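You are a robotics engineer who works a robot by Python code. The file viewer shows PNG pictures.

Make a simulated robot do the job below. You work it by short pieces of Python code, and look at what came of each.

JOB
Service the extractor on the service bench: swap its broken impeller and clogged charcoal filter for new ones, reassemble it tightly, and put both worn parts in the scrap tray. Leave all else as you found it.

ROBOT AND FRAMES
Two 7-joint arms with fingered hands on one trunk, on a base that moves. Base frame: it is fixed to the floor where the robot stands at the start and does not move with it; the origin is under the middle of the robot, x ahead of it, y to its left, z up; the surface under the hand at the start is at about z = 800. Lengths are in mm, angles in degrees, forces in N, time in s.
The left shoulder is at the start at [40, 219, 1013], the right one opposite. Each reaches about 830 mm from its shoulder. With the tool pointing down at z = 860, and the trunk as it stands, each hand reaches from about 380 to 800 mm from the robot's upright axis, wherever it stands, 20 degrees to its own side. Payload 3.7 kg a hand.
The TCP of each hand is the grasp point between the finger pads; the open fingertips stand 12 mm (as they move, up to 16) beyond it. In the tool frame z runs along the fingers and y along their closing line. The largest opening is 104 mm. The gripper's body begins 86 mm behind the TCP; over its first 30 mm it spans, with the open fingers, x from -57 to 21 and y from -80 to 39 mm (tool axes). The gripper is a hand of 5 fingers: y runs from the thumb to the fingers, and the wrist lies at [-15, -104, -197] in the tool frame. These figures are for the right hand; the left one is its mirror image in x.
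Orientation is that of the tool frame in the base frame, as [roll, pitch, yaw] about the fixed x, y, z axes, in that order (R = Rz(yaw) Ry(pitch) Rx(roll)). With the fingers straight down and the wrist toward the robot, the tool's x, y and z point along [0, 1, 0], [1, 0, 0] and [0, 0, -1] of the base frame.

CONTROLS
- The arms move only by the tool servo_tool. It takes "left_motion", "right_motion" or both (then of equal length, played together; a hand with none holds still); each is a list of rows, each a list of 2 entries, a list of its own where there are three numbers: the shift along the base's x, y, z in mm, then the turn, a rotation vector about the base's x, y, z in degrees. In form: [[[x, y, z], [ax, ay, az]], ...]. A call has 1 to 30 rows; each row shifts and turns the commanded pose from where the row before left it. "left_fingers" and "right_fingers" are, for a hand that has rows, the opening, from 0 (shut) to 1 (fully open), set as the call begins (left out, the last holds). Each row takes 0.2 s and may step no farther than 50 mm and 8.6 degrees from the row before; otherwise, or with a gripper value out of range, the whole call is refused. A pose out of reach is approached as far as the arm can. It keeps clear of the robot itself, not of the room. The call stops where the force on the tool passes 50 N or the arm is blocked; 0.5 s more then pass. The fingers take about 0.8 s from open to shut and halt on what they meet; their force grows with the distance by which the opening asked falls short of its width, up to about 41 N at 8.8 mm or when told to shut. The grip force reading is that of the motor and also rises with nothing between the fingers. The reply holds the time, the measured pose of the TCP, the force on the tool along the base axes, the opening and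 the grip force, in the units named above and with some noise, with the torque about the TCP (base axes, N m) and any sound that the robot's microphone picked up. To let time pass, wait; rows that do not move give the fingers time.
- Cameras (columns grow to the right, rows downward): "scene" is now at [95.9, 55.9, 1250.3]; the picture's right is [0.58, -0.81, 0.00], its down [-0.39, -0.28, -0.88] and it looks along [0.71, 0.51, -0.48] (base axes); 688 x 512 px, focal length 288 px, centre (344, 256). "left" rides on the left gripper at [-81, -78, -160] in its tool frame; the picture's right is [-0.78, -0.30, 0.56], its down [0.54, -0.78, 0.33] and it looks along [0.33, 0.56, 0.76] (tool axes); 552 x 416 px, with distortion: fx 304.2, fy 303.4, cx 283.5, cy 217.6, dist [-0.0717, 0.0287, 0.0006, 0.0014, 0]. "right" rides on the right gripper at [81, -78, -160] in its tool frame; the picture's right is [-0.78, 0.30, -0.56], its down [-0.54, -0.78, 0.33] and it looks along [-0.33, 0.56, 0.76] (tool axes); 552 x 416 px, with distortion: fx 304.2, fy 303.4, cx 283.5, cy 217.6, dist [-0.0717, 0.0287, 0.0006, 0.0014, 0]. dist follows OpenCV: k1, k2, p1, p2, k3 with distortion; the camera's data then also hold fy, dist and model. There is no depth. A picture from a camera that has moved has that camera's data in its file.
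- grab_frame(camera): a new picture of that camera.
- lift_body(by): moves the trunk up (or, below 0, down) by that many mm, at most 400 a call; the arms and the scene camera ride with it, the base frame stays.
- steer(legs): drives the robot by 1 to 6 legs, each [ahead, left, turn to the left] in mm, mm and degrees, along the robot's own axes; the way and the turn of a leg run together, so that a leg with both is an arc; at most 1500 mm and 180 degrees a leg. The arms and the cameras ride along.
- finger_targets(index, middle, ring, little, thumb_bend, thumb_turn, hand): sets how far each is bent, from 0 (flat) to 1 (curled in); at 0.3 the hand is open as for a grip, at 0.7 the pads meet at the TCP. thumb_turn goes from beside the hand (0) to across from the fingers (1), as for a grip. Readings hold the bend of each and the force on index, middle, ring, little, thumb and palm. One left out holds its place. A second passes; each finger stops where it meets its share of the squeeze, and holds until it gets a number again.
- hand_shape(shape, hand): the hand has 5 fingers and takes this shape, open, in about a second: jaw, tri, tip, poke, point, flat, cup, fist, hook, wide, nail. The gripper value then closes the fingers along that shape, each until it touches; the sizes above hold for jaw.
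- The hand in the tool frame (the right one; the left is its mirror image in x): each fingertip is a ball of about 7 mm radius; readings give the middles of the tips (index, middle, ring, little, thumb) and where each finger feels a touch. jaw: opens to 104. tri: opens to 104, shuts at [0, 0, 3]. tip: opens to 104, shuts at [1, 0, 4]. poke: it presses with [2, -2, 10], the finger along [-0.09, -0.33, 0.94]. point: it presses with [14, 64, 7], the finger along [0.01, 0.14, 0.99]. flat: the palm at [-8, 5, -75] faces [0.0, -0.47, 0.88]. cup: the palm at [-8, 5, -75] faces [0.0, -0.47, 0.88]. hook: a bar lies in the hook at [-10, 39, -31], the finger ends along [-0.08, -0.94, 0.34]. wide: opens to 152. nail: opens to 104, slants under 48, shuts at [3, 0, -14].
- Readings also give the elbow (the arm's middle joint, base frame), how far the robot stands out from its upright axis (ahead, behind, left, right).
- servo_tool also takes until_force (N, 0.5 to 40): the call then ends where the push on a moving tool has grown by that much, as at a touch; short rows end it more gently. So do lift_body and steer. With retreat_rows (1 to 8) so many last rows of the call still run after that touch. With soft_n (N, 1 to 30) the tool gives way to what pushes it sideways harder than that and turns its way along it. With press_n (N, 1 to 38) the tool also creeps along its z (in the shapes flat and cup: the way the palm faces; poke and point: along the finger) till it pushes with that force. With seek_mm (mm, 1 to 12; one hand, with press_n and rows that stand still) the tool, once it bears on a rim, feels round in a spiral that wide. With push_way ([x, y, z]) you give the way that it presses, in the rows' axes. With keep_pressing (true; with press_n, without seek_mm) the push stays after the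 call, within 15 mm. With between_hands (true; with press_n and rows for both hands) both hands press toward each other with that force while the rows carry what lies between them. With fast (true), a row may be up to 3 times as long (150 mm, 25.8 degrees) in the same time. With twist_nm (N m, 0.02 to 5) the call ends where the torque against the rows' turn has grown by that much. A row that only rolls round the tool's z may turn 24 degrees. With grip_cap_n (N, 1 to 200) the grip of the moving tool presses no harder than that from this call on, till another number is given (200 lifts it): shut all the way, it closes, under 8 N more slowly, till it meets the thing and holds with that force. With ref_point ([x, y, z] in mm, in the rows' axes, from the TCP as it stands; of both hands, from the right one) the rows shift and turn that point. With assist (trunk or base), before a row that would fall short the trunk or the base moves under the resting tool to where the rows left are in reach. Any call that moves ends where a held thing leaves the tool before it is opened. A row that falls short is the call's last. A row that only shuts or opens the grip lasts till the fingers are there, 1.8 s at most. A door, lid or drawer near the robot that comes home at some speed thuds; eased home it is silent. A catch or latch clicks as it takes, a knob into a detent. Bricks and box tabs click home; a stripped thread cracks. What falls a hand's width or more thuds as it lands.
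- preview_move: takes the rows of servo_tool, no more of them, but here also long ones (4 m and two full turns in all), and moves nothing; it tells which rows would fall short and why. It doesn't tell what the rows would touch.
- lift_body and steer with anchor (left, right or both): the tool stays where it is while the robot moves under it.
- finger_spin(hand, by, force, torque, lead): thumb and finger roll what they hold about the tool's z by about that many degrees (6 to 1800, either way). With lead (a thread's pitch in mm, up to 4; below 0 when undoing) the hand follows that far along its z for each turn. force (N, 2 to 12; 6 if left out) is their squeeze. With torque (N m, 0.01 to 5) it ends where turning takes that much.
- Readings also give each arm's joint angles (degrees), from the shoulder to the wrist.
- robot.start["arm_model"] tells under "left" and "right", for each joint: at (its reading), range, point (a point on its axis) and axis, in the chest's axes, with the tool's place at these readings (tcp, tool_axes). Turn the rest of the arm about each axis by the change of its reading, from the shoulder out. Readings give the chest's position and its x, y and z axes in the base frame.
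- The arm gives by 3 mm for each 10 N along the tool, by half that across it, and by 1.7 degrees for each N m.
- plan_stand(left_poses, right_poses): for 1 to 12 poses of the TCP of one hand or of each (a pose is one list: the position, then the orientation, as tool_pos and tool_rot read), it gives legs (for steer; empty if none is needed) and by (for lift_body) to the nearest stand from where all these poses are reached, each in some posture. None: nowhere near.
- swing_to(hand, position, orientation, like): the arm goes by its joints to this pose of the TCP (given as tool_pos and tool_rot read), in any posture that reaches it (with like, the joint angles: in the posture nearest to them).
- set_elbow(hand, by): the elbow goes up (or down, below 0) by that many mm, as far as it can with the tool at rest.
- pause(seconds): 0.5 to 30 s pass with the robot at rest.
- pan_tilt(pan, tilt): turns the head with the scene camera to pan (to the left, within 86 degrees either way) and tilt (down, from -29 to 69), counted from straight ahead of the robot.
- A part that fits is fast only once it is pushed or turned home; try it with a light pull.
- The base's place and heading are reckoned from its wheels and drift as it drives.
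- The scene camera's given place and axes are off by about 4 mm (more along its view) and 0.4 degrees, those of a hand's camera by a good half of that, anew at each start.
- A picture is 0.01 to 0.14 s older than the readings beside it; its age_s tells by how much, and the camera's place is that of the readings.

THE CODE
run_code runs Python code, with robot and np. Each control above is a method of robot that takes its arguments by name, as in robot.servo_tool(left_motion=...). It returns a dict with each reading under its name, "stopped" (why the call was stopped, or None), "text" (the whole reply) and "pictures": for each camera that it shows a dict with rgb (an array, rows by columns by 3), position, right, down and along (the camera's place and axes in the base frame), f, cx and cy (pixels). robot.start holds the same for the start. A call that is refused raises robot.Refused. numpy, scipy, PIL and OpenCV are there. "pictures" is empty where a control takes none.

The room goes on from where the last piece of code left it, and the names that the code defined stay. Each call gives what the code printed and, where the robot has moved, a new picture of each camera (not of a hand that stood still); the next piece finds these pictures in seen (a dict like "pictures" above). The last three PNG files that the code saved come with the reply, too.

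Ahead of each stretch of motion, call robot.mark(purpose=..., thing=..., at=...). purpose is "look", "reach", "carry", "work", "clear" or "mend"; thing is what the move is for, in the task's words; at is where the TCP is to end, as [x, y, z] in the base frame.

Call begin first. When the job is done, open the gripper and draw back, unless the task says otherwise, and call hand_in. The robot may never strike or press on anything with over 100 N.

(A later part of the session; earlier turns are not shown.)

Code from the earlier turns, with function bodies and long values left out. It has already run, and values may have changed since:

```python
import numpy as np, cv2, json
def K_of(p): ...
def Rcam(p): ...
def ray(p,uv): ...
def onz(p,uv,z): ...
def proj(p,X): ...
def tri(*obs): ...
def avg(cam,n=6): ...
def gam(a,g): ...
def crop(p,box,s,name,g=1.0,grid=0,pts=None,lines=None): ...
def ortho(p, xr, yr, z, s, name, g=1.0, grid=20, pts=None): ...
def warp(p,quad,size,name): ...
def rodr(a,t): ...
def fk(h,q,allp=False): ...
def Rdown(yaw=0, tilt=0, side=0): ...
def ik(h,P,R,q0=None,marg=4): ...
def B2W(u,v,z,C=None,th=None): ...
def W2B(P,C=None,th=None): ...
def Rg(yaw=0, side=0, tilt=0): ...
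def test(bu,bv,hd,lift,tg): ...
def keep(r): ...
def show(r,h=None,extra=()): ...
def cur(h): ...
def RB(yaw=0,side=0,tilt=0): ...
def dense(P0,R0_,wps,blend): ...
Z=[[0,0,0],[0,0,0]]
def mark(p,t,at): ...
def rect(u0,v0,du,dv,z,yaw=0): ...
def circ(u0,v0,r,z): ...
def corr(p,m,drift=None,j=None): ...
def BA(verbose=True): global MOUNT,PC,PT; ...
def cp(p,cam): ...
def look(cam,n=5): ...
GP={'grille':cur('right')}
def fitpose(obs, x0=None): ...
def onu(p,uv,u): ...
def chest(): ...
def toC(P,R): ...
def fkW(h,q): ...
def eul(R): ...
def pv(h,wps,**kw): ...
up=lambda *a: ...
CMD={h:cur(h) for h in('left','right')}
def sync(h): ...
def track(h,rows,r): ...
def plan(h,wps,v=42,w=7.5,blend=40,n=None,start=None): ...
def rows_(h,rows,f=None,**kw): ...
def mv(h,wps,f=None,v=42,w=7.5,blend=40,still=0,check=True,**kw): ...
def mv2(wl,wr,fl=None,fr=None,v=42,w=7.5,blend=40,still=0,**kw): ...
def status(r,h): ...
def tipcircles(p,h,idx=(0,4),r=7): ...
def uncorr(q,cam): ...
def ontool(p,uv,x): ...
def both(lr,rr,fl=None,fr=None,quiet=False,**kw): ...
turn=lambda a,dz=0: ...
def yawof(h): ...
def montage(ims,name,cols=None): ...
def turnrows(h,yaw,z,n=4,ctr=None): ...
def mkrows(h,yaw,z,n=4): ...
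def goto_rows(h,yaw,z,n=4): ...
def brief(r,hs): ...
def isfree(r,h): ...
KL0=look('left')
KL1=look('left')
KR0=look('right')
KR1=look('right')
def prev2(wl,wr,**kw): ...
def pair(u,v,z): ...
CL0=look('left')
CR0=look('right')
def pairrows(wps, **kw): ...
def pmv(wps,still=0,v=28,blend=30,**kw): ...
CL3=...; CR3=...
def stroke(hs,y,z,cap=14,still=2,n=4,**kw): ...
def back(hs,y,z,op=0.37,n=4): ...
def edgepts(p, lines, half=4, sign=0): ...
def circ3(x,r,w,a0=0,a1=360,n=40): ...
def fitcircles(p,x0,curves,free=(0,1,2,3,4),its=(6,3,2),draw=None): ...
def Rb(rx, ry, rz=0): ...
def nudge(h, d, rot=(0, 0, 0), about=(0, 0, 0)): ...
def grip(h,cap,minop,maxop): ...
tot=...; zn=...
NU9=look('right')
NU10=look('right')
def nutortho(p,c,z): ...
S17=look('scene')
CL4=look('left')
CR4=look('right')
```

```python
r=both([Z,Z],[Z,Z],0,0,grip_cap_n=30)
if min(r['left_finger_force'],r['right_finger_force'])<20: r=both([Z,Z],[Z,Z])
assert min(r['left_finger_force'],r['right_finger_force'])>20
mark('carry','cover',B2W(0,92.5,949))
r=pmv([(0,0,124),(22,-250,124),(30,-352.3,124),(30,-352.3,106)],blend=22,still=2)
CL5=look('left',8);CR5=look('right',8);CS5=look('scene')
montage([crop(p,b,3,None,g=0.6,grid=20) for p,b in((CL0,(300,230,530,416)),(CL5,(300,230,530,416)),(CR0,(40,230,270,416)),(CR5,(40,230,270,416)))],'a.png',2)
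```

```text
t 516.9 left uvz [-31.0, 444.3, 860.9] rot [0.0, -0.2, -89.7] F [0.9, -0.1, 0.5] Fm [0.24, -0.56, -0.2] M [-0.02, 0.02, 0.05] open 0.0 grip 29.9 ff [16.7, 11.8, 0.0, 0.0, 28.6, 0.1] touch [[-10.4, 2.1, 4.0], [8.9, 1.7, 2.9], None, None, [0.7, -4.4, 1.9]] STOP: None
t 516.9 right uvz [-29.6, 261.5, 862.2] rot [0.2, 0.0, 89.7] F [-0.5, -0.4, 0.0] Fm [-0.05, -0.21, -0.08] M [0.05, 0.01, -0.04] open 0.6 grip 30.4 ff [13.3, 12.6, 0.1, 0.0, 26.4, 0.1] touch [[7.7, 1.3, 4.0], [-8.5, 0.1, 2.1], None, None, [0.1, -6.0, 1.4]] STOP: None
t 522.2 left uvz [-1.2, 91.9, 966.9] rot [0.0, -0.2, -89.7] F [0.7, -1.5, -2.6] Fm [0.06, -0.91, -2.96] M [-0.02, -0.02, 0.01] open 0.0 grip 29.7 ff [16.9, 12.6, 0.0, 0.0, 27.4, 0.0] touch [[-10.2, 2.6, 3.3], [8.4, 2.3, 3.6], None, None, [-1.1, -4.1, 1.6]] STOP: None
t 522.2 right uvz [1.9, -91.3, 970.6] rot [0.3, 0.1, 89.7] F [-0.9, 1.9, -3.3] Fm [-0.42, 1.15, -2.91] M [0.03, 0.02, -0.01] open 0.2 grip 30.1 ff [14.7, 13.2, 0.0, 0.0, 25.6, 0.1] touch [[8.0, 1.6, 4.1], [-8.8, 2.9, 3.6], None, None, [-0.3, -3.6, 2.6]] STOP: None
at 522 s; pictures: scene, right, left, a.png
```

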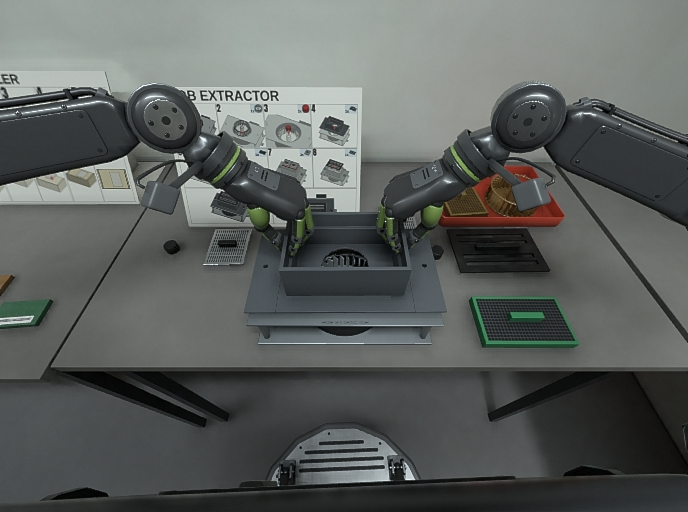

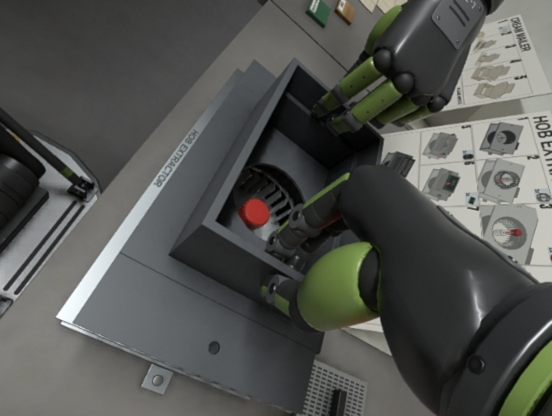

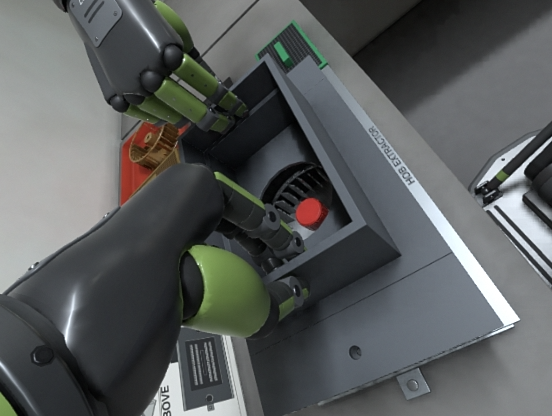

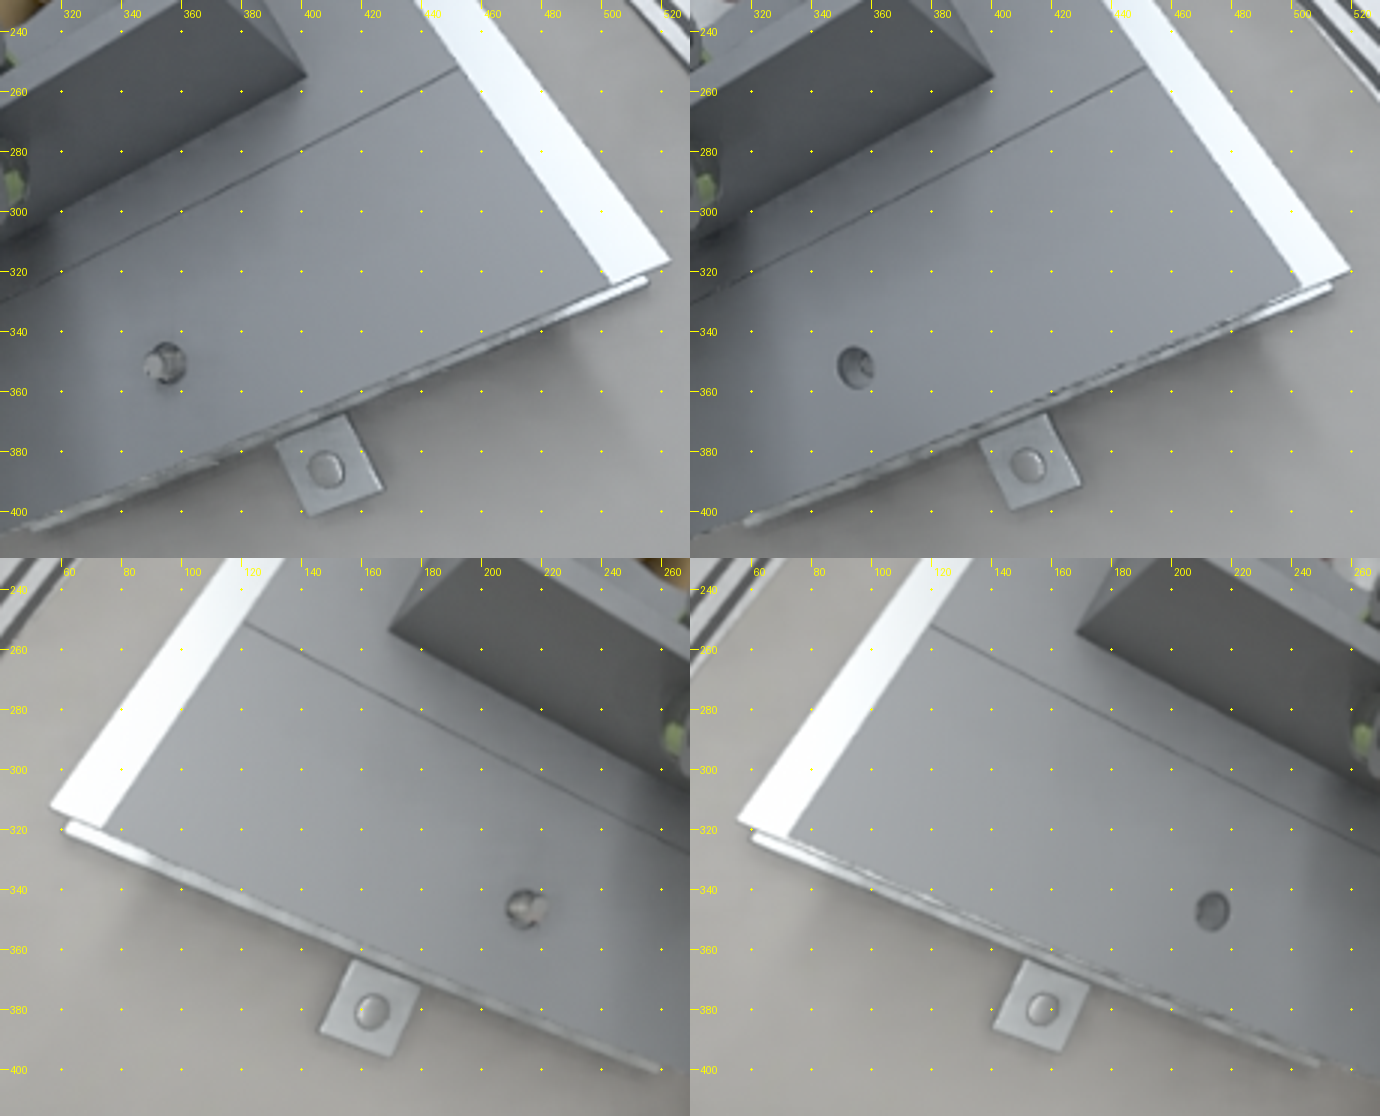

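```python
def W(p,uv,z): return W2B(onz(p,uv,z))[:2]
print('L hole',W(CL0,(354.7,350.5),887),W(CL5,(355,352.2),907.5))
print('L plate corner',W(CL0,(523.5,316.3),884),W(CL5,(520,319.3),884),' tab',W(CL0,(408.7,386),803),W(CL5,(412.3,384.7),803))
print('L cover corner',W(CL0,(503.3,324.3),887),W(CL5,(504,325),907.5),'box',W(CL0,(402,254.7),887),W(CL5,(401,255),907.5))
print('R hole',W(CR0,(214.5,346.7),887),W(CR5,(213.8,347.5),910))
print('R plate corner',W(CR0,(56,312),884),W(CR5,(55,316.5),884),' tab',W(CR0,(163.5,380.7),803),W(CR5,(157.3,379.8),803))
print('R cover corner',W(CR0,(73.3,319.5),887),W(CR5,(72,322),910),'box',W(CR0,(169,253.5),887),W(CR5,(168,254.3),910))
montage([crop(p,b,10,None,g=0.7,grid=10) for p,b in((CL0,(335,330,375,370)),(CL5,(335,330,375,370)),(CR0,(195,327,235,367)),(CR5,(195,327,235,367)))],'a.png',2)
```

```text
L hole [  1.82 138.76] [  0.05 140.36]
L plate corner [-98.54 158.61] [-98.8  159.06]  tab [ -0.01 171.04] [  0.2  171.24]
L cover corner [-87.24 158.53] [-88.5  159.51] box [-58.31  94.83] [-59.18  95.71]
R hole [   0.06 -140.43] [   0.53 -138.66]
R plate corner [ -99.78 -159.66] [ -99.6  -158.43]  tab [  -1.11 -171.63] [  -0.32 -170.13]
R cover corner [ -89.31 -159.82] [ -88.22 -158.76] box [-60.19 -96.04] [-59.63 -94.48]
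at 522 s; pictures: a.png
```

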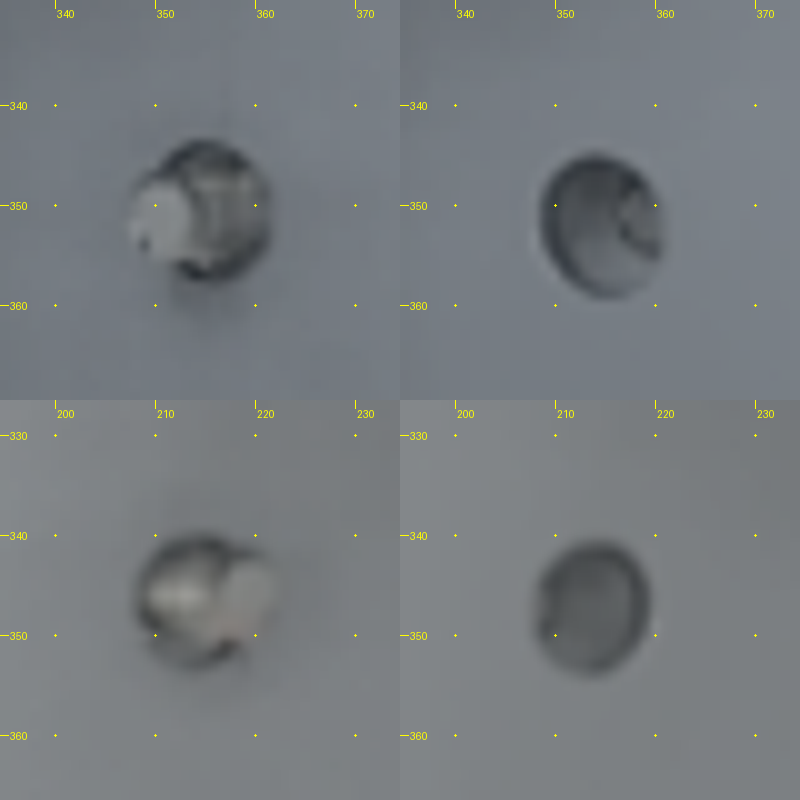

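```python
o=B2W(0,0,0)
dl=(B2W(1.1,-0.6,-1)-o).round(2).tolist(); dr=(B2W(0.1,-0.6,-3.3)-o).round(2).tolist()
r=both([[dl,[0,0,0]]]+up(*[-3]*7),[[dr,[0,0,0]]]+up(*[-3]*7),until_force=5)
CL6=look('left');CR6=look('right')
montage([crop(p,b,10,None,g=0.7,grid=10) for p,b in((CL0,(335,330,375,370)),(CL6,(335,330,375,370)),(CR0,(195,327,235,367)),(CR6,(195,327,235,367)))],'a.png',2)
```

```text
t 524.6 left uvz [-2.0, 91.9, 946.8] rot [0.0, -0.1, -89.8] F [-2.3, -0.1, 0.1] Fm None M [-0.05, 0.03, 0.0] open 0.0 grip 30.9 ff [15.9, 12.0, 0.0, 0.0, 28.0, 0.0] touch [[-9.1, 1.9, 4.4], [9.4, 2.4, 4.1], None, None, [-0.9, -4.5, 2.2]] STOP: stopped in row 8 (right hand): the force on the tool changed by as much as was asked; the commanded pose now lies on the row's line, as far along as the tool got
t 524.6 right uvz [1.4, -92.1, 947.3] rot [0.3, 0.1, 89.7] F [0.4, 0.9, -2.6] Fm None M [0.07, -0.02, 0.01] open 0.2 grip 30.1 ff [14.7, 12.7, 0.0, 0.1, 26.8, 0.0] touch [[8.0, 0.8, 4.0], [-8.3, 1.2, 2.8], None, None, [1.0, -5.1, 1.8]] STOP: stopped in row 8 (right hand): the force on the tool changed by as much as was asked; the commanded pose now lies on the row's line, as far along as the tool got
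at 525 s; pictures: scene, right, left, a.png
```

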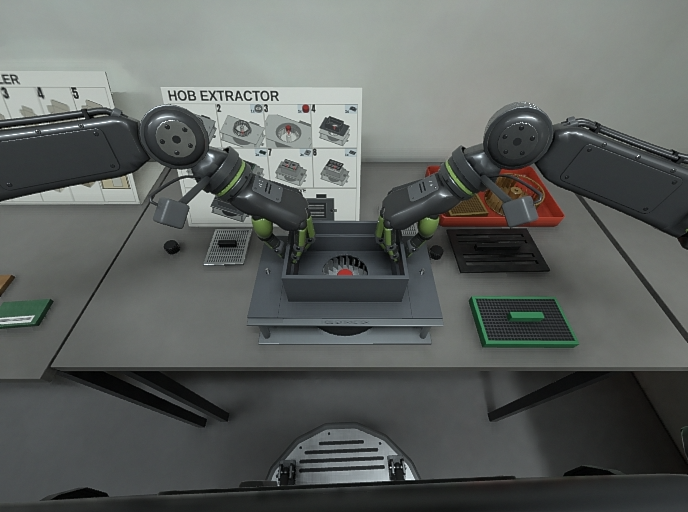

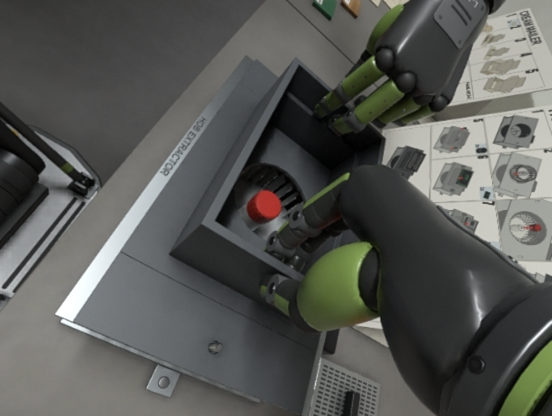

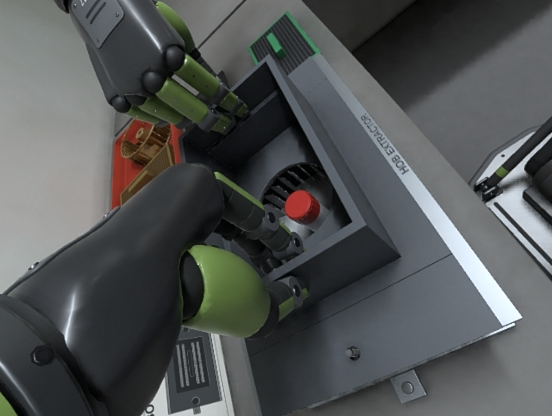

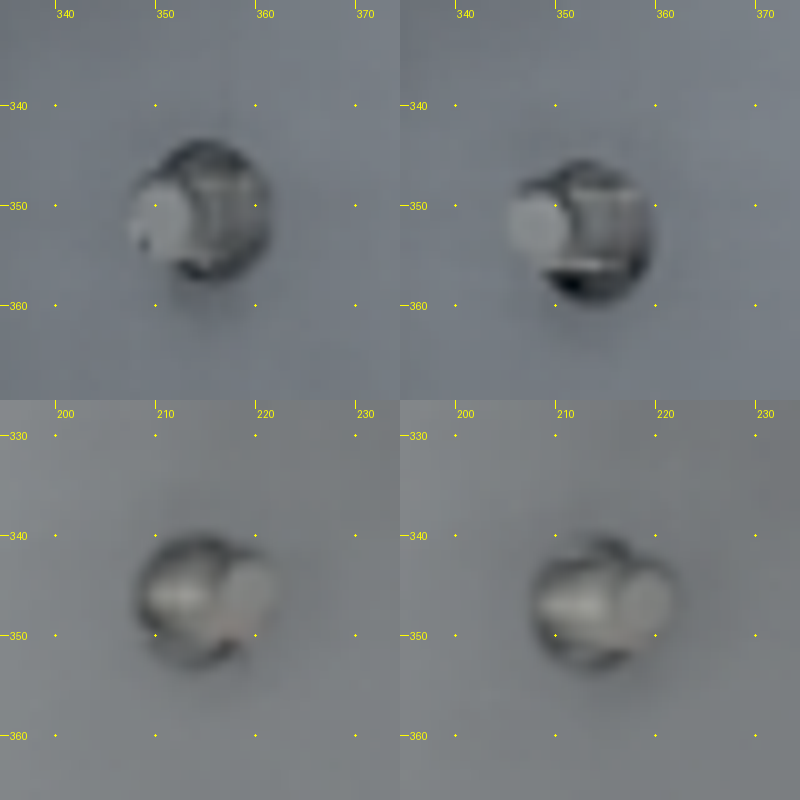

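```python
mark('work','cover',B2W(0,92.5,946))
r=both(up(-1,-0.8)+[Z,Z],up(-1.5,-1.3)+[Z,Z])
mark('clear','cover',B2W(0,92.5,1000))
r=both([Z,Z],[Z,Z],0.24,0.24)
PkL=W2B(GP['knobL_set'][0]);PkR=W2B(GP['knobR_set'][0]);print(PkL,PkR)
mark('reach','cover knobs',GP['knobL_set'][0])
r=mv2([(B2W(-1,92.5,1000),RB(-90)),(B2W(60,250,985),RB(-50)),(B2W(PkL[0],PkL[1],900),RB(-5)),(B2W(PkL[0],PkL[1],845),RB(0))],
      [(B2W(1,-92.5,1000),RB(90)),(B2W(80,-190,985),RB(60)),(B2W(PkR[0],PkR[1]-2,920),RB(42)),(B2W(PkR[0],PkR[1],845),RB(42))],blend=20)
KL4=look('left');KR4=look('right')
montage([crop(KL4,(240,210,380,350),5,None,g=0.5,grid=10,lines=[circ(*PkL[:2],14,z) for z in (799,816)]),crop(KR4,(190,210,330,350),5,None,g=0.5,grid=10,lines=[circ(*PkR[:2],14,z) for z in (800,817)])],'a.png')
```

```text
t 525.5 left uvz [-2.1, 92.0, 946.6] rot [0.0, -0.2, -89.8] F [-0.6, -0.4, 2.0] Fm [-1.09, -0.73, 1.61] M [-0.06, 0.01, 0.01] open 0.0 grip 29.9 ff [16.5, 12.5, 0.1, 0.0, 28.2, 0.1] touch [[-8.9, 1.3, 4.8], [10.3, 2.0, 3.2], None, None, [-0.5, -4.2, 2.3]] STOP: None
t 525.5 right uvz [1.4, -92.2, 947.1] rot [0.2, 0.1, 89.7] F [0.6, 2.1, 1.5] Fm [0.17, 2.47, 1.41] M [0.02, -0.02, 0.01] open 0.2 grip 29.9 ff [15.7, 13.6, 0.0, 0.1, 26.7, 0.0] touch [[8.4, 2.5, 3.9], [-7.7, 1.5, 2.9], None, None, [0.2, -3.6, 1.3]] STOP: None
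t 528.0 left uvz [-2.1, 91.8, 946.9] rot [0.0, -0.1, -89.8] F [-0.3, 0.3, 0.7] Fm [0.02, -0.29, -0.37] M [0.01, 0.04, -0.03] open 26.1 grip 0.2 ff [0.0, 0.0, 0.1, 0.0, 0.1, 0.0] touch None STOP: None
t 528.0 right uvz [1.4, -92.3, 947.4] rot [0.3, 0.2, 89.8] F [-0.2, -0.1, 0.4] Fm [0.13, 0.39, -0.15] M [-0.03, -0.02, -0.03] open 26.5 grip 0.2 ff [0.1, 0.1, 0.1, 0.1, 0.1, 0.1] touch None STOP: None
[125.7 400.6 813.7] [ 112.18 -208.62  815.1 ]
t 532.2 left uvz [126.0, 399.1, 845.8] rot [-0.0, 0.4, 0.0] F [0.6, 1.0, -0.6] Fm None M [0.01, 0.0, 0.02] open 26.3 grip 0.0 ff [0.0, 0.0, 0.1, 0.0, 0.0, 0.1] touch None STOP: None
t 532.2 right uvz [110.8, -207.6, 843.8] rot [-0.1, 0.1, 42.2] F [0.4, -0.4, 0.0] Fm None M [0.01, -0.02, 0.02] open 26.5 grip 0.1 ff [0.0, 0.0, 0.1, 0.0, 0.0, 0.1] touch None STOP: None
at 532 s; pictures: scene, right, left, a.png
```

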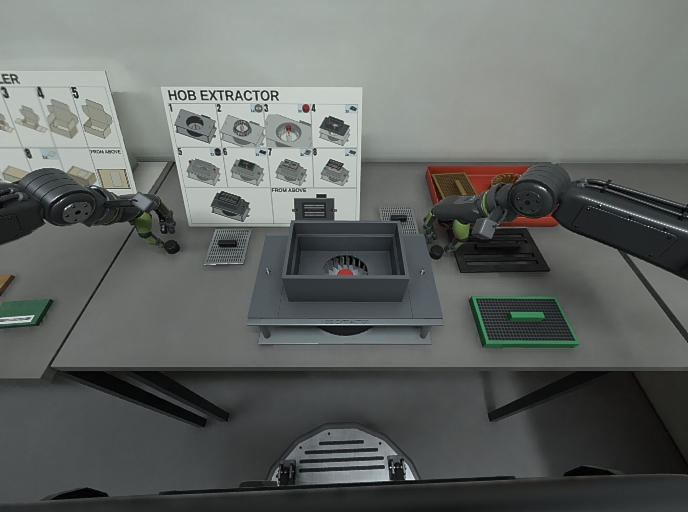

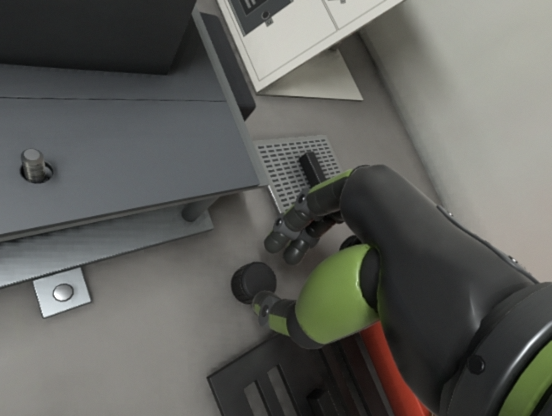

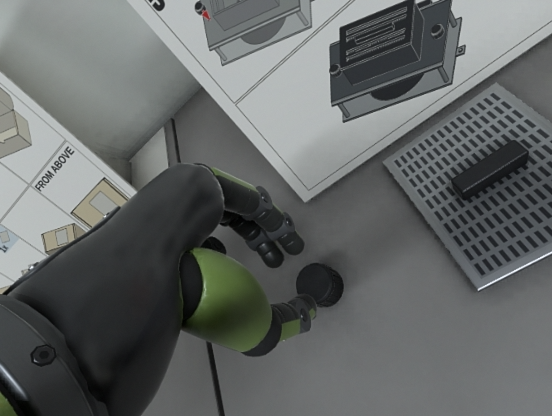

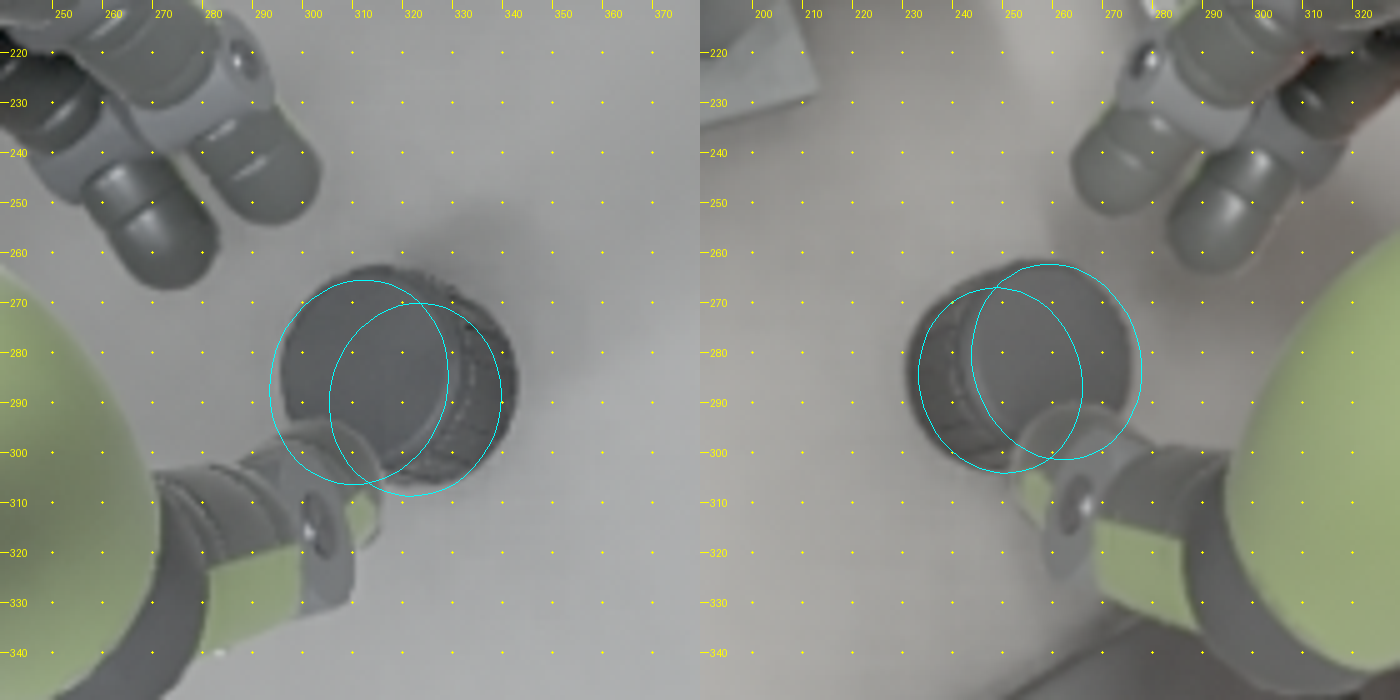

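```python
kl=W(KL4,(313.8,283),816);kr=W(KR4,(258.5,281),817);print(kl,kr)
kl=0.6*kl+0.4*PkL[:2]; kr=0.6*kr+0.4*PkR[:2]
r=mv2([(B2W(*kl,832),None),(B2W(*kl,813.6),None)],[(B2W(*kr,832),None),(B2W(*kr,815),None)],fl=0.40,fr=0.40,v=7,until_force=4)
def grip2(cap,lo,hi):
    r=both([Z],[Z],0,0,grip_cap_n=cap)
    for i in range(3):
        if min(r['left_finger_force'],r['right_finger_force'])>0.4*cap: break
        r=both([Z,Z],[Z,Z])
    for h in('left','right'): assert r[h+'_finger_force']>0.3*cap and lo<=r[h+'_opening']<=hi,'no grip '+h
    return r
r=grip2(14,15,28)
GP['kL2']=cur('left');GP['kR2']=cur('right'); KL5=look('left');KR5=look('right')
mark('carry','cover knobs',B2W(0,140,907))
r=mv2([(B2W(*kl,900),RB(0)),(B2W(10,190,950),RB(30)),(B2W(-0.6,140.4,945),RB(38)),(B2W(-0.6,140.4,921),RB(38))],
      [(B2W(kr[0],kr[1]-3,945),RB(42)),(B2W(-0.6,-139.7,945),RB(42)),(B2W(-0.6,-139.7,921),RB(42))],blend=22,v=36,still=1)
KL6=look('left');KR6=look('right')
montage([crop(p,(240,220,350,330),4,None,g=0.45,grid=10) for p in(KL1,KL5,KL6)]+[crop(p,(225,220,335,330),4,None,g=0.45,grid=10) for p in(KR1,KR5,KR6)],'a.png',3)
```

```text
[126.23 397.75] [ 110.1  -207.45]
t 534.2 left uvz [126.2, 399.3, 812.9] rot [-0.0, 0.4, 0.0] F [1.0, 0.2, 0.5] Fm None M [0.02, -0.01, -0.02] open 41.1 grip 0.0 ff [0.0, 0.1, 0.0, 0.0, 0.0, 0.1] touch None STOP: None
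t 534.2 right uvz [110.5, -206.5, 813.8] rot [-0.1, -0.0, 42.3] F [-0.5, 0.0, -0.4] Fm None M [-0.01, 0.0, -0.02] open 40.1 grip 0.1 ff [0.0, 0.1, 0.0, 0.0, 0.0, 0.1] touch None STOP: None
t 535.5 left uvz [126.0, 399.3, 812.7] rot [-0.0, 0.4, 0.0] F [-0.4, 0.2, 0.7] Fm [0.0, -0.04, -0.02] M [0.02, -0.02, 0.0] open 23.5 grip 10.1 ff [3.9, 5.0, 0.0, 0.0, 8.3, 0.1] touch [[-7.4, 13.3, 3.6], [6.2, 13.5, 4.1], None, None, [-1.8, -13.9, 2.6]] STOP: None
t 535.5 right uvz [110.5, -206.6, 813.9] rot [-0.1, 0.1, 42.2] F [0.5, 0.1, -0.1] Fm [0.04, 0.19, 0.54] M [-0.01, 0.01, -0.02] open 21.3 grip 9.6 ff [2.9, 4.5, 0.1, 0.1, 7.4, 0.0] touch [[6.5, 10.7, 4.4], [-6.3, 11.9, 4.2], None, None, [-0.2, -15.6, 3.3]] STOP: None
t 539.5 left uvz [-1.6, 139.1, 921.5] rot [0.1, 0.1, 38.0] F [-0.1, -0.1, -0.6] Fm None M [-0.03, -0.02, 0.01] open 22.6 grip 14.0 ff [6.4, 5.8, 0.0, 0.1, 11.7, 0.0] touch [[-8.1, 14.4, 3.3], [5.2, 12.8, 3.5], None, None, [-2.0, -14.4, 2.5]] STOP: None
t 539.5 right uvz [-0.7, -141.8, 921.1] rot [0.2, -0.1, 41.7] F [0.3, 0.6, -0.1] Fm None M [0.0, 0.0, 0.01] open 20.6 grip 14.3 ff [6.1, 8.2, 0.0, 0.0, 13.3, 0.0] touch [[6.8, 10.7, 4.0], [-5.5, 13.3, 4.3], None, None, [0.4, -15.2, 2.9]] STOP: None
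at 540 s; pictures: scene, right, left, a.png
```

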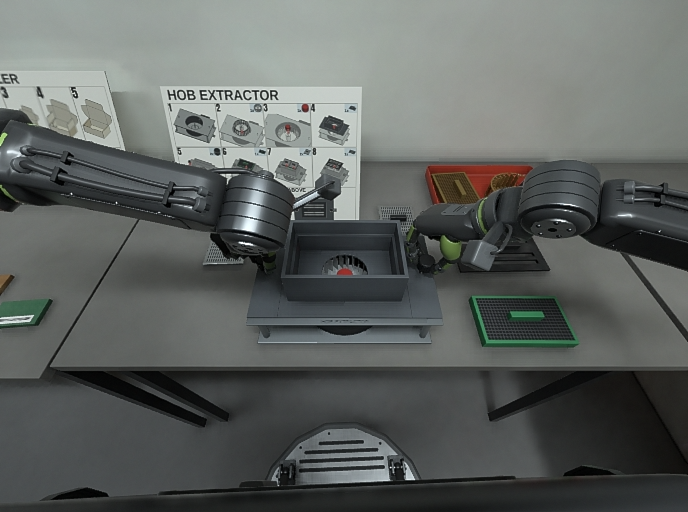

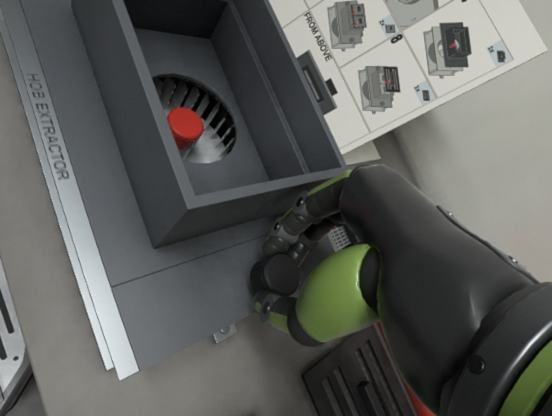

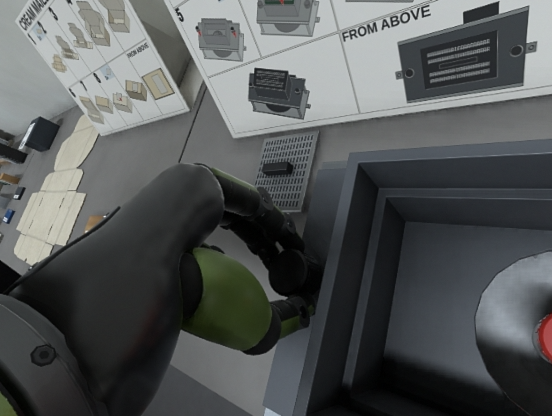

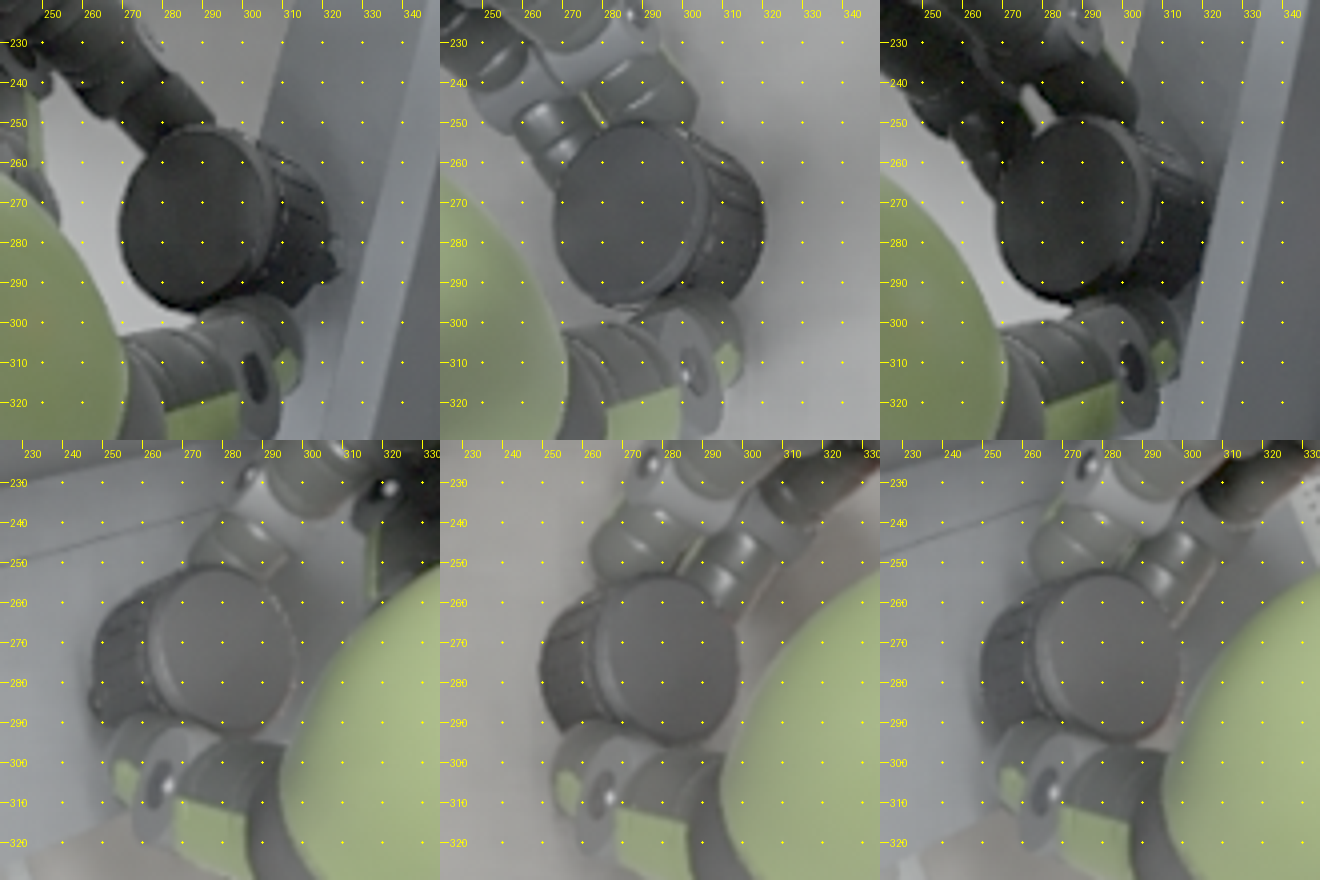

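```python
def fitknob(p,x0,h):
    a=(-30,200) if h=='left' else (-20,210)
    return x0
print('L',W(KL0,(287.3,274.3),909.3+2.8),W(KL1,(287.3,274.3),923.9+2.8),'now',W(KL6,(286,272.2),921.5+3.8))
print('R',W(KR0,(280.8,272.5),910.2+2.4),W(KR1,(280.5,272.5),924.9+2.4),'now',W(KR6,(281,273.8),921.1+3.6))
crop(KL1,(320,100,552,416),3,'a.png',g=0.7,grid=20);
montage([crop(KL1,(300,120,420,240),5,None,g=0.7,grid=10),crop(KL6,(300,120,420,240),5,None,g=0.7,grid=10),crop(KR1,(130,160,250,280),5,None,g=0.7,grid=10),crop(KR6,(130,160,250,280),5,None,g=0.7,grid=10)],'a.png',2)
print([np.round(W2B(CMD[h][0]),1) for h in CMD])
```

```text
L [ -0.87 137.58] [  0.43 138.35] now [  0.87 137.13]
R [  -0.65 -139.98] [   0.22 -139.83] now [  -3.5  -141.52]
[array([ -0.8, 140.1, 921.1]), array([  -0.6, -140.1,  921. ])]
at 540 s; pictures: a.png
```

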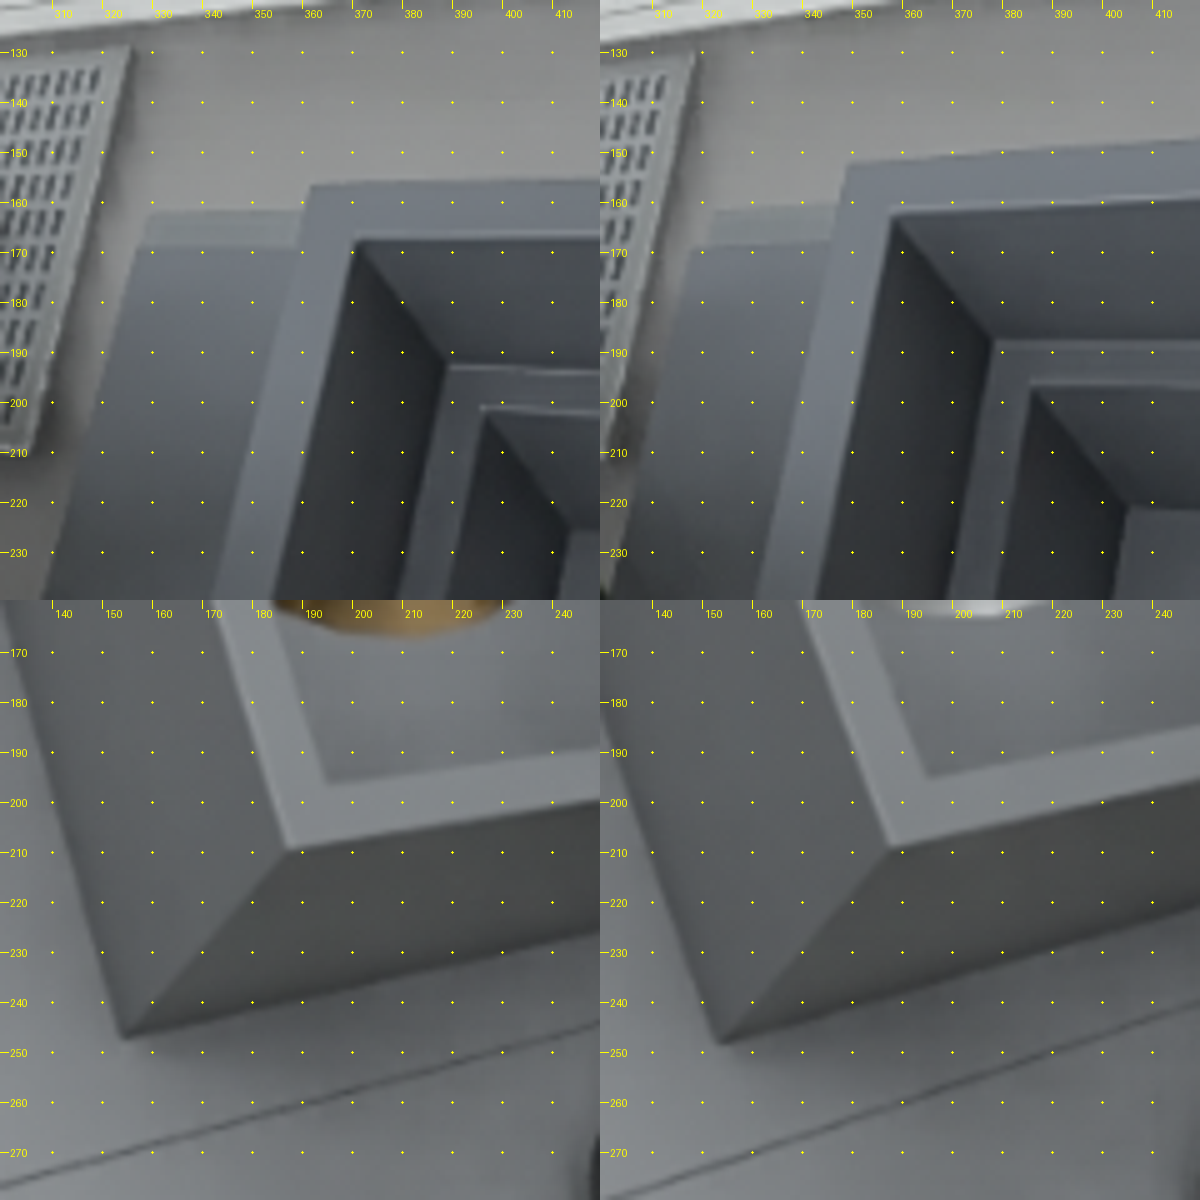

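```python
print('L ref',W(KL1,(370.3,167.5),958),W(KL6,(357.7,162.5),958),W(KL1,(329.3,161.7),884),W(KL6,(322.7,161.5),884))
print('R ref',W(KR1,(187,209.5),958),W(KR6,(187.7,209),958),W(KR1,(153.5,247.7),887),W(KR6,(153,248.8),887))
for n,p in dict(KL0=KL0,KL1=KL1,KL6=KL6,KR0=KR0,KR1=KR1,KR6=KR6).items(): print(n,W2B(p['position']).round(1),p['along'].round(3))
```

```text
L ref [55.35 87.39] [54.32 89.13] [ 98.67 157.67] [ 97.18 157.03]
R ref [-59.88 -97.34] [-60.85 -96.76] [-60.03 -97.29] [-60.54 -96.49]
KL0 [  -7.1   31.3 1063.7] [ 0.16  0.62 -0.76]
KL1 [  -6.3   31.9 1078.7] [ 0.17  0.62 -0.76]
KL6 [  -9.7   30.4 1075.6] [ 0.18  0.62 -0.76]
KR0 [-114.6 -138.2 1073.4] [ 0.61  0.2  -0.76]
KR1 [-114.4 -137.8 1089.1] [ 0.61  0.2  -0.76]
KR6 [-115.8 -132.8 1082.1] [ 0.63  0.17 -0.76]
at 540 s; pictures: none, as the robot has not moved
```

```python
dl=(B2W(-0.8,0.9,-3)-o).round(2).tolist(); dr=(B2W(1.2,2.0,-2)-o).round(2).tolist()
r=both([[dl,[0,0,0]]]+up(*[-2]*8),[[dr,[0,0,0]]]+up(*[-2]*8),until_force=4)
```

```text
t 541.3 left uvz [-1.4, 140.7, 912.3] rot [-0.1, -0.1, 38.1] F [-2.0, 0.5, -0.7] Fm None M [-0.02, 0.04, 0.03] open 22.7 grip 14.0 ff [5.8, 6.0, 0.1, 0.0, 13.0, 0.0] touch [[-8.4, 12.4, 2.2], [6.4, 13.4, 3.5], None, None, [-0.4, -13.9, 3.1]] STOP: stopped in row 6 (right hand): the force on the tool changed by as much as was asked; the commanded pose now lies on the row's line, as far along as the tool got
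t 541.3 right uvz [0.8, -139.1, 913.4] rot [0.2, 0.0, 41.8] F [-1.9, -1.4, 0.9] Fm None M [-0.03, 0.08, 0.02] open 20.9 grip 13.9 ff [6.0, 6.4, 0.1, 0.0, 14.1, 0.0] touch [[5.6, 10.9, 3.8], [-6.3, 12.5, 3.8], None, None, [0.0, -16.0, 3.1]] STOP: stopped in row 6 (right hand): the force on the tool changed by as much as was asked; the commanded pose now lies on the row's line, as far along as the tool got
at 541 s; pictures: scene, right, left
```

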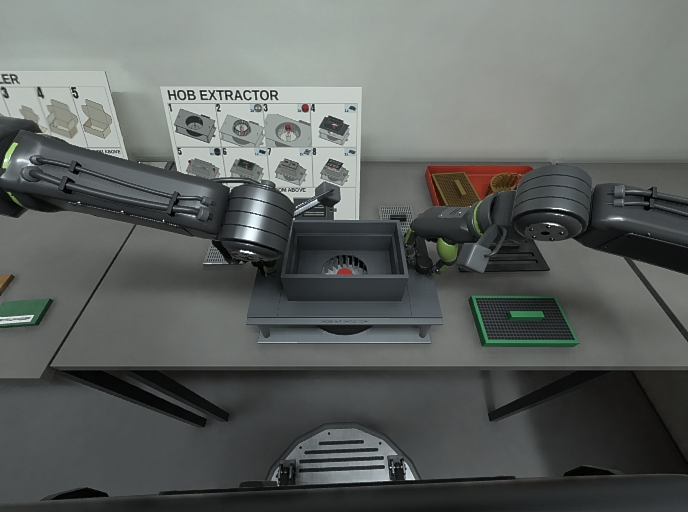

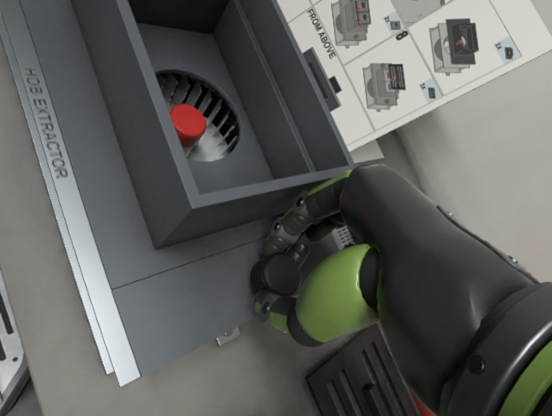

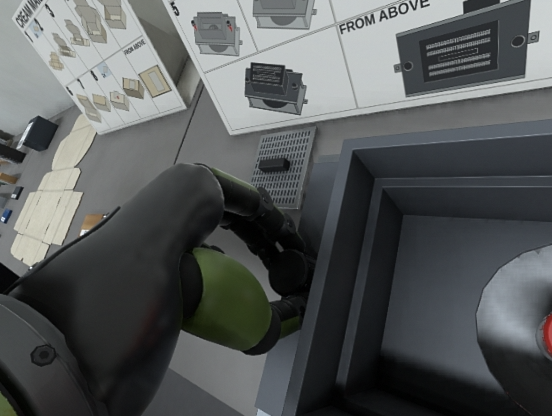

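```python
mark('work','cover knobs',B2W(0,140,904))
dl=(B2W(-0.3,0,-1)-o).round(2).tolist(); dr=(B2W(-1.0,-0.6,-1)-o).round(2).tolist()
r=both([[dl,[0,0,0]]]+up(*[-1.5]*6),[[dr,[0,0,0]]]+up(*[-1.5]*6),until_force=6)
r=both([Z,Z],[Z,Z])
```

```text
t 543.4 left uvz [-2.1, 141.4, 905.5] rot [-0.1, -0.1, 38.1] F [-1.9, -0.2, 1.4] Fm None M [0.02, 0.02, 0.0] open 21.6 grip 13.6 ff [6.1, 6.0, 0.0, 0.1, 13.4, 0.0] touch [[-8.0, 12.8, 2.3], [6.2, 11.7, 3.8], None, None, [-0.7, -13.7, 3.6]] STOP: stopped in row 7 (left hand): the force on the tool changed by as much as was asked; the commanded pose now lies on the row's line, as far along as the tool got
t 543.4 right uvz [-1.1, -138.2, 907.8] rot [0.1, -0.2, 41.7] F [-1.8, -2.0, 0.6] Fm None M [-0.01, -0.03, -0.03] open 20.1 grip 14.3 ff [6.6, 8.2, 0.0, 0.0, 14.6, 0.1] touch [[5.4, 10.2, 4.0], [-5.7, 11.6, 4.3], None, None, [0.1, -15.5, 2.6]] STOP: stopped in row 7 (left hand): the force on the tool changed by as much as was asked; the commanded pose now lies on the row's line, as far along as the tool got
t 543.8 left uvz [-2.1, 141.2, 905.4] rot [-0.1, -0.2, 38.1] F [-2.6, 0.5, 2.6] Fm [-2.61, -0.38, 1.88] M [0.03, 0.04, 0.02] open 21.6 grip 13.7 ff [6.1, 6.7, 0.1, 0.1, 13.2, 0.0] touch [[-8.3, 13.0, 2.9], [6.4, 12.4, 4.1], None, None, [-0.6, -14.0, 2.2]] STOP: None
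t 543.8 right uvz [-1.1, -138.1, 907.8] rot [0.1, -0.2, 41.7] F [-1.5, -2.3, 1.2] Fm [-1.31, -1.77, 0.69] M [0.01, -0.03, 0.0] open 20.1 grip 14.9 ff [6.4, 8.1, 0.0, 0.0, 14.5, 0.0] touch [[5.9, 11.1, 2.8], [-5.2, 11.9, 3.7], None, None, [-0.1, -14.6, 3.2]] STOP: None
at 544 s; pictures: scene, right, left
```

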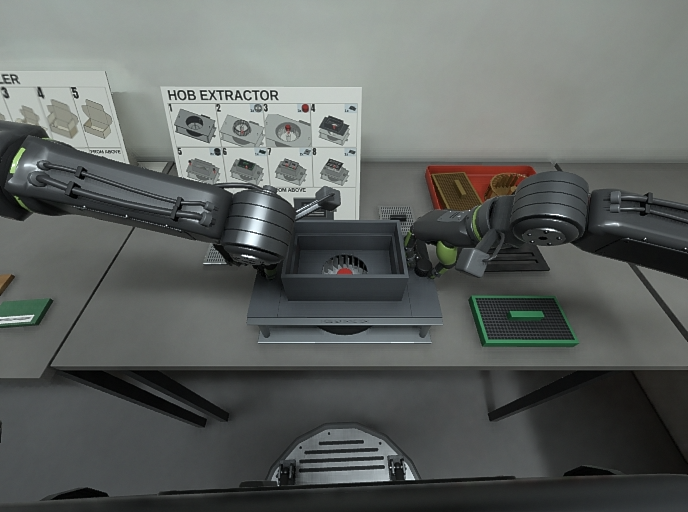

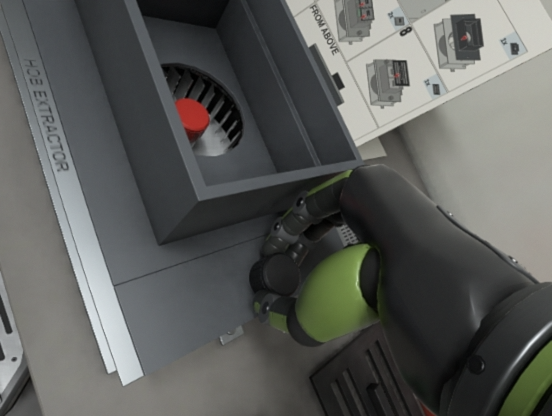

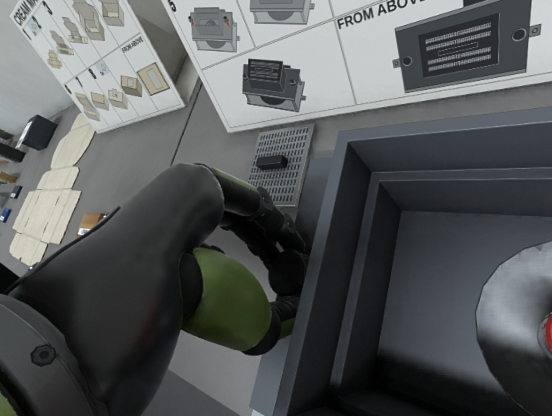

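```python
print([np.round(W2B(CMD[h][0]),1) for h in CMD])
CTR={'left':B2W(-1.6,140.6,0)[:2],'right':B2W(-0.9,-139.4,0)[:2]}
H=['left','right']; YA={'left':39,'right':42}; YB={'left':-42,'right':-39}
r=both([Z]+goto_rows('left',YB['left'],903.8)+[Z,Z],up(-2.5)+goto_rows('right',YB['right'],906.3)+[Z,Z],quiet=True); brief(r,H)
TOT={'left':80,'right':81}; ZK={'left':905.0,'right':905.5}
for k in range(2):
    r=back(H,YA,ZK,op=0.36)
    r=stroke(H,YB,{h:ZK[h]-1.5 for h in H},twist_nm=0.15)
    for h in H: TOT[h]+=YA[h]-yawof(h); ZK[h]-=0.22
    if r['stopped']: break
print(TOT)
```

```text
[array([ -1.5, 140.7, 905.5]), array([  -0.7, -139.3,  907.8])]
545.5 | l [0.8, 141.1, 905.4] yaw -42 F [1.64, 1.61, 3.86] Mz 0.02 op 21.7 tz [3.2, 4.1, 2.6] | r [-0.1, -137.9, 907.9] yaw -39 F [0.76, -3.69, 6.52] Mz 0.04 op 20.9 tz [4.2, 4.0, 2.4]  
551.5 | l [-0.8, 140.1, 905.0] yaw -42 F [2.71, -0.03, 1.75] Mz 0.01 op 21.4 tz [4.0, 3.2, 2.8] | r [2.2, -138.3, 902.2] yaw -39 F [2.8, -2.28, -7.0] Mz 0.07 op 19.5 tz [4.8, 4.2, 3.1]  
556.6 | l [-0.7, 141.5, 902.7] yaw -42 F [2.79, -0.75, -0.16] Mz 0.02 op 19.8 tz [4.1, 4.4, 3.4] | r [-1.2, -139.1, 907.2] yaw -39 F [3.35, -0.29, 1.16] Mz 0.03 op 23.5 tz [3.8, 2.8, 2.1]  
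{'left': np.float64(242.4007287242518), 'right': np.float64(243.40237676786546)}
at 557 s; pictures: scene, right, left
```

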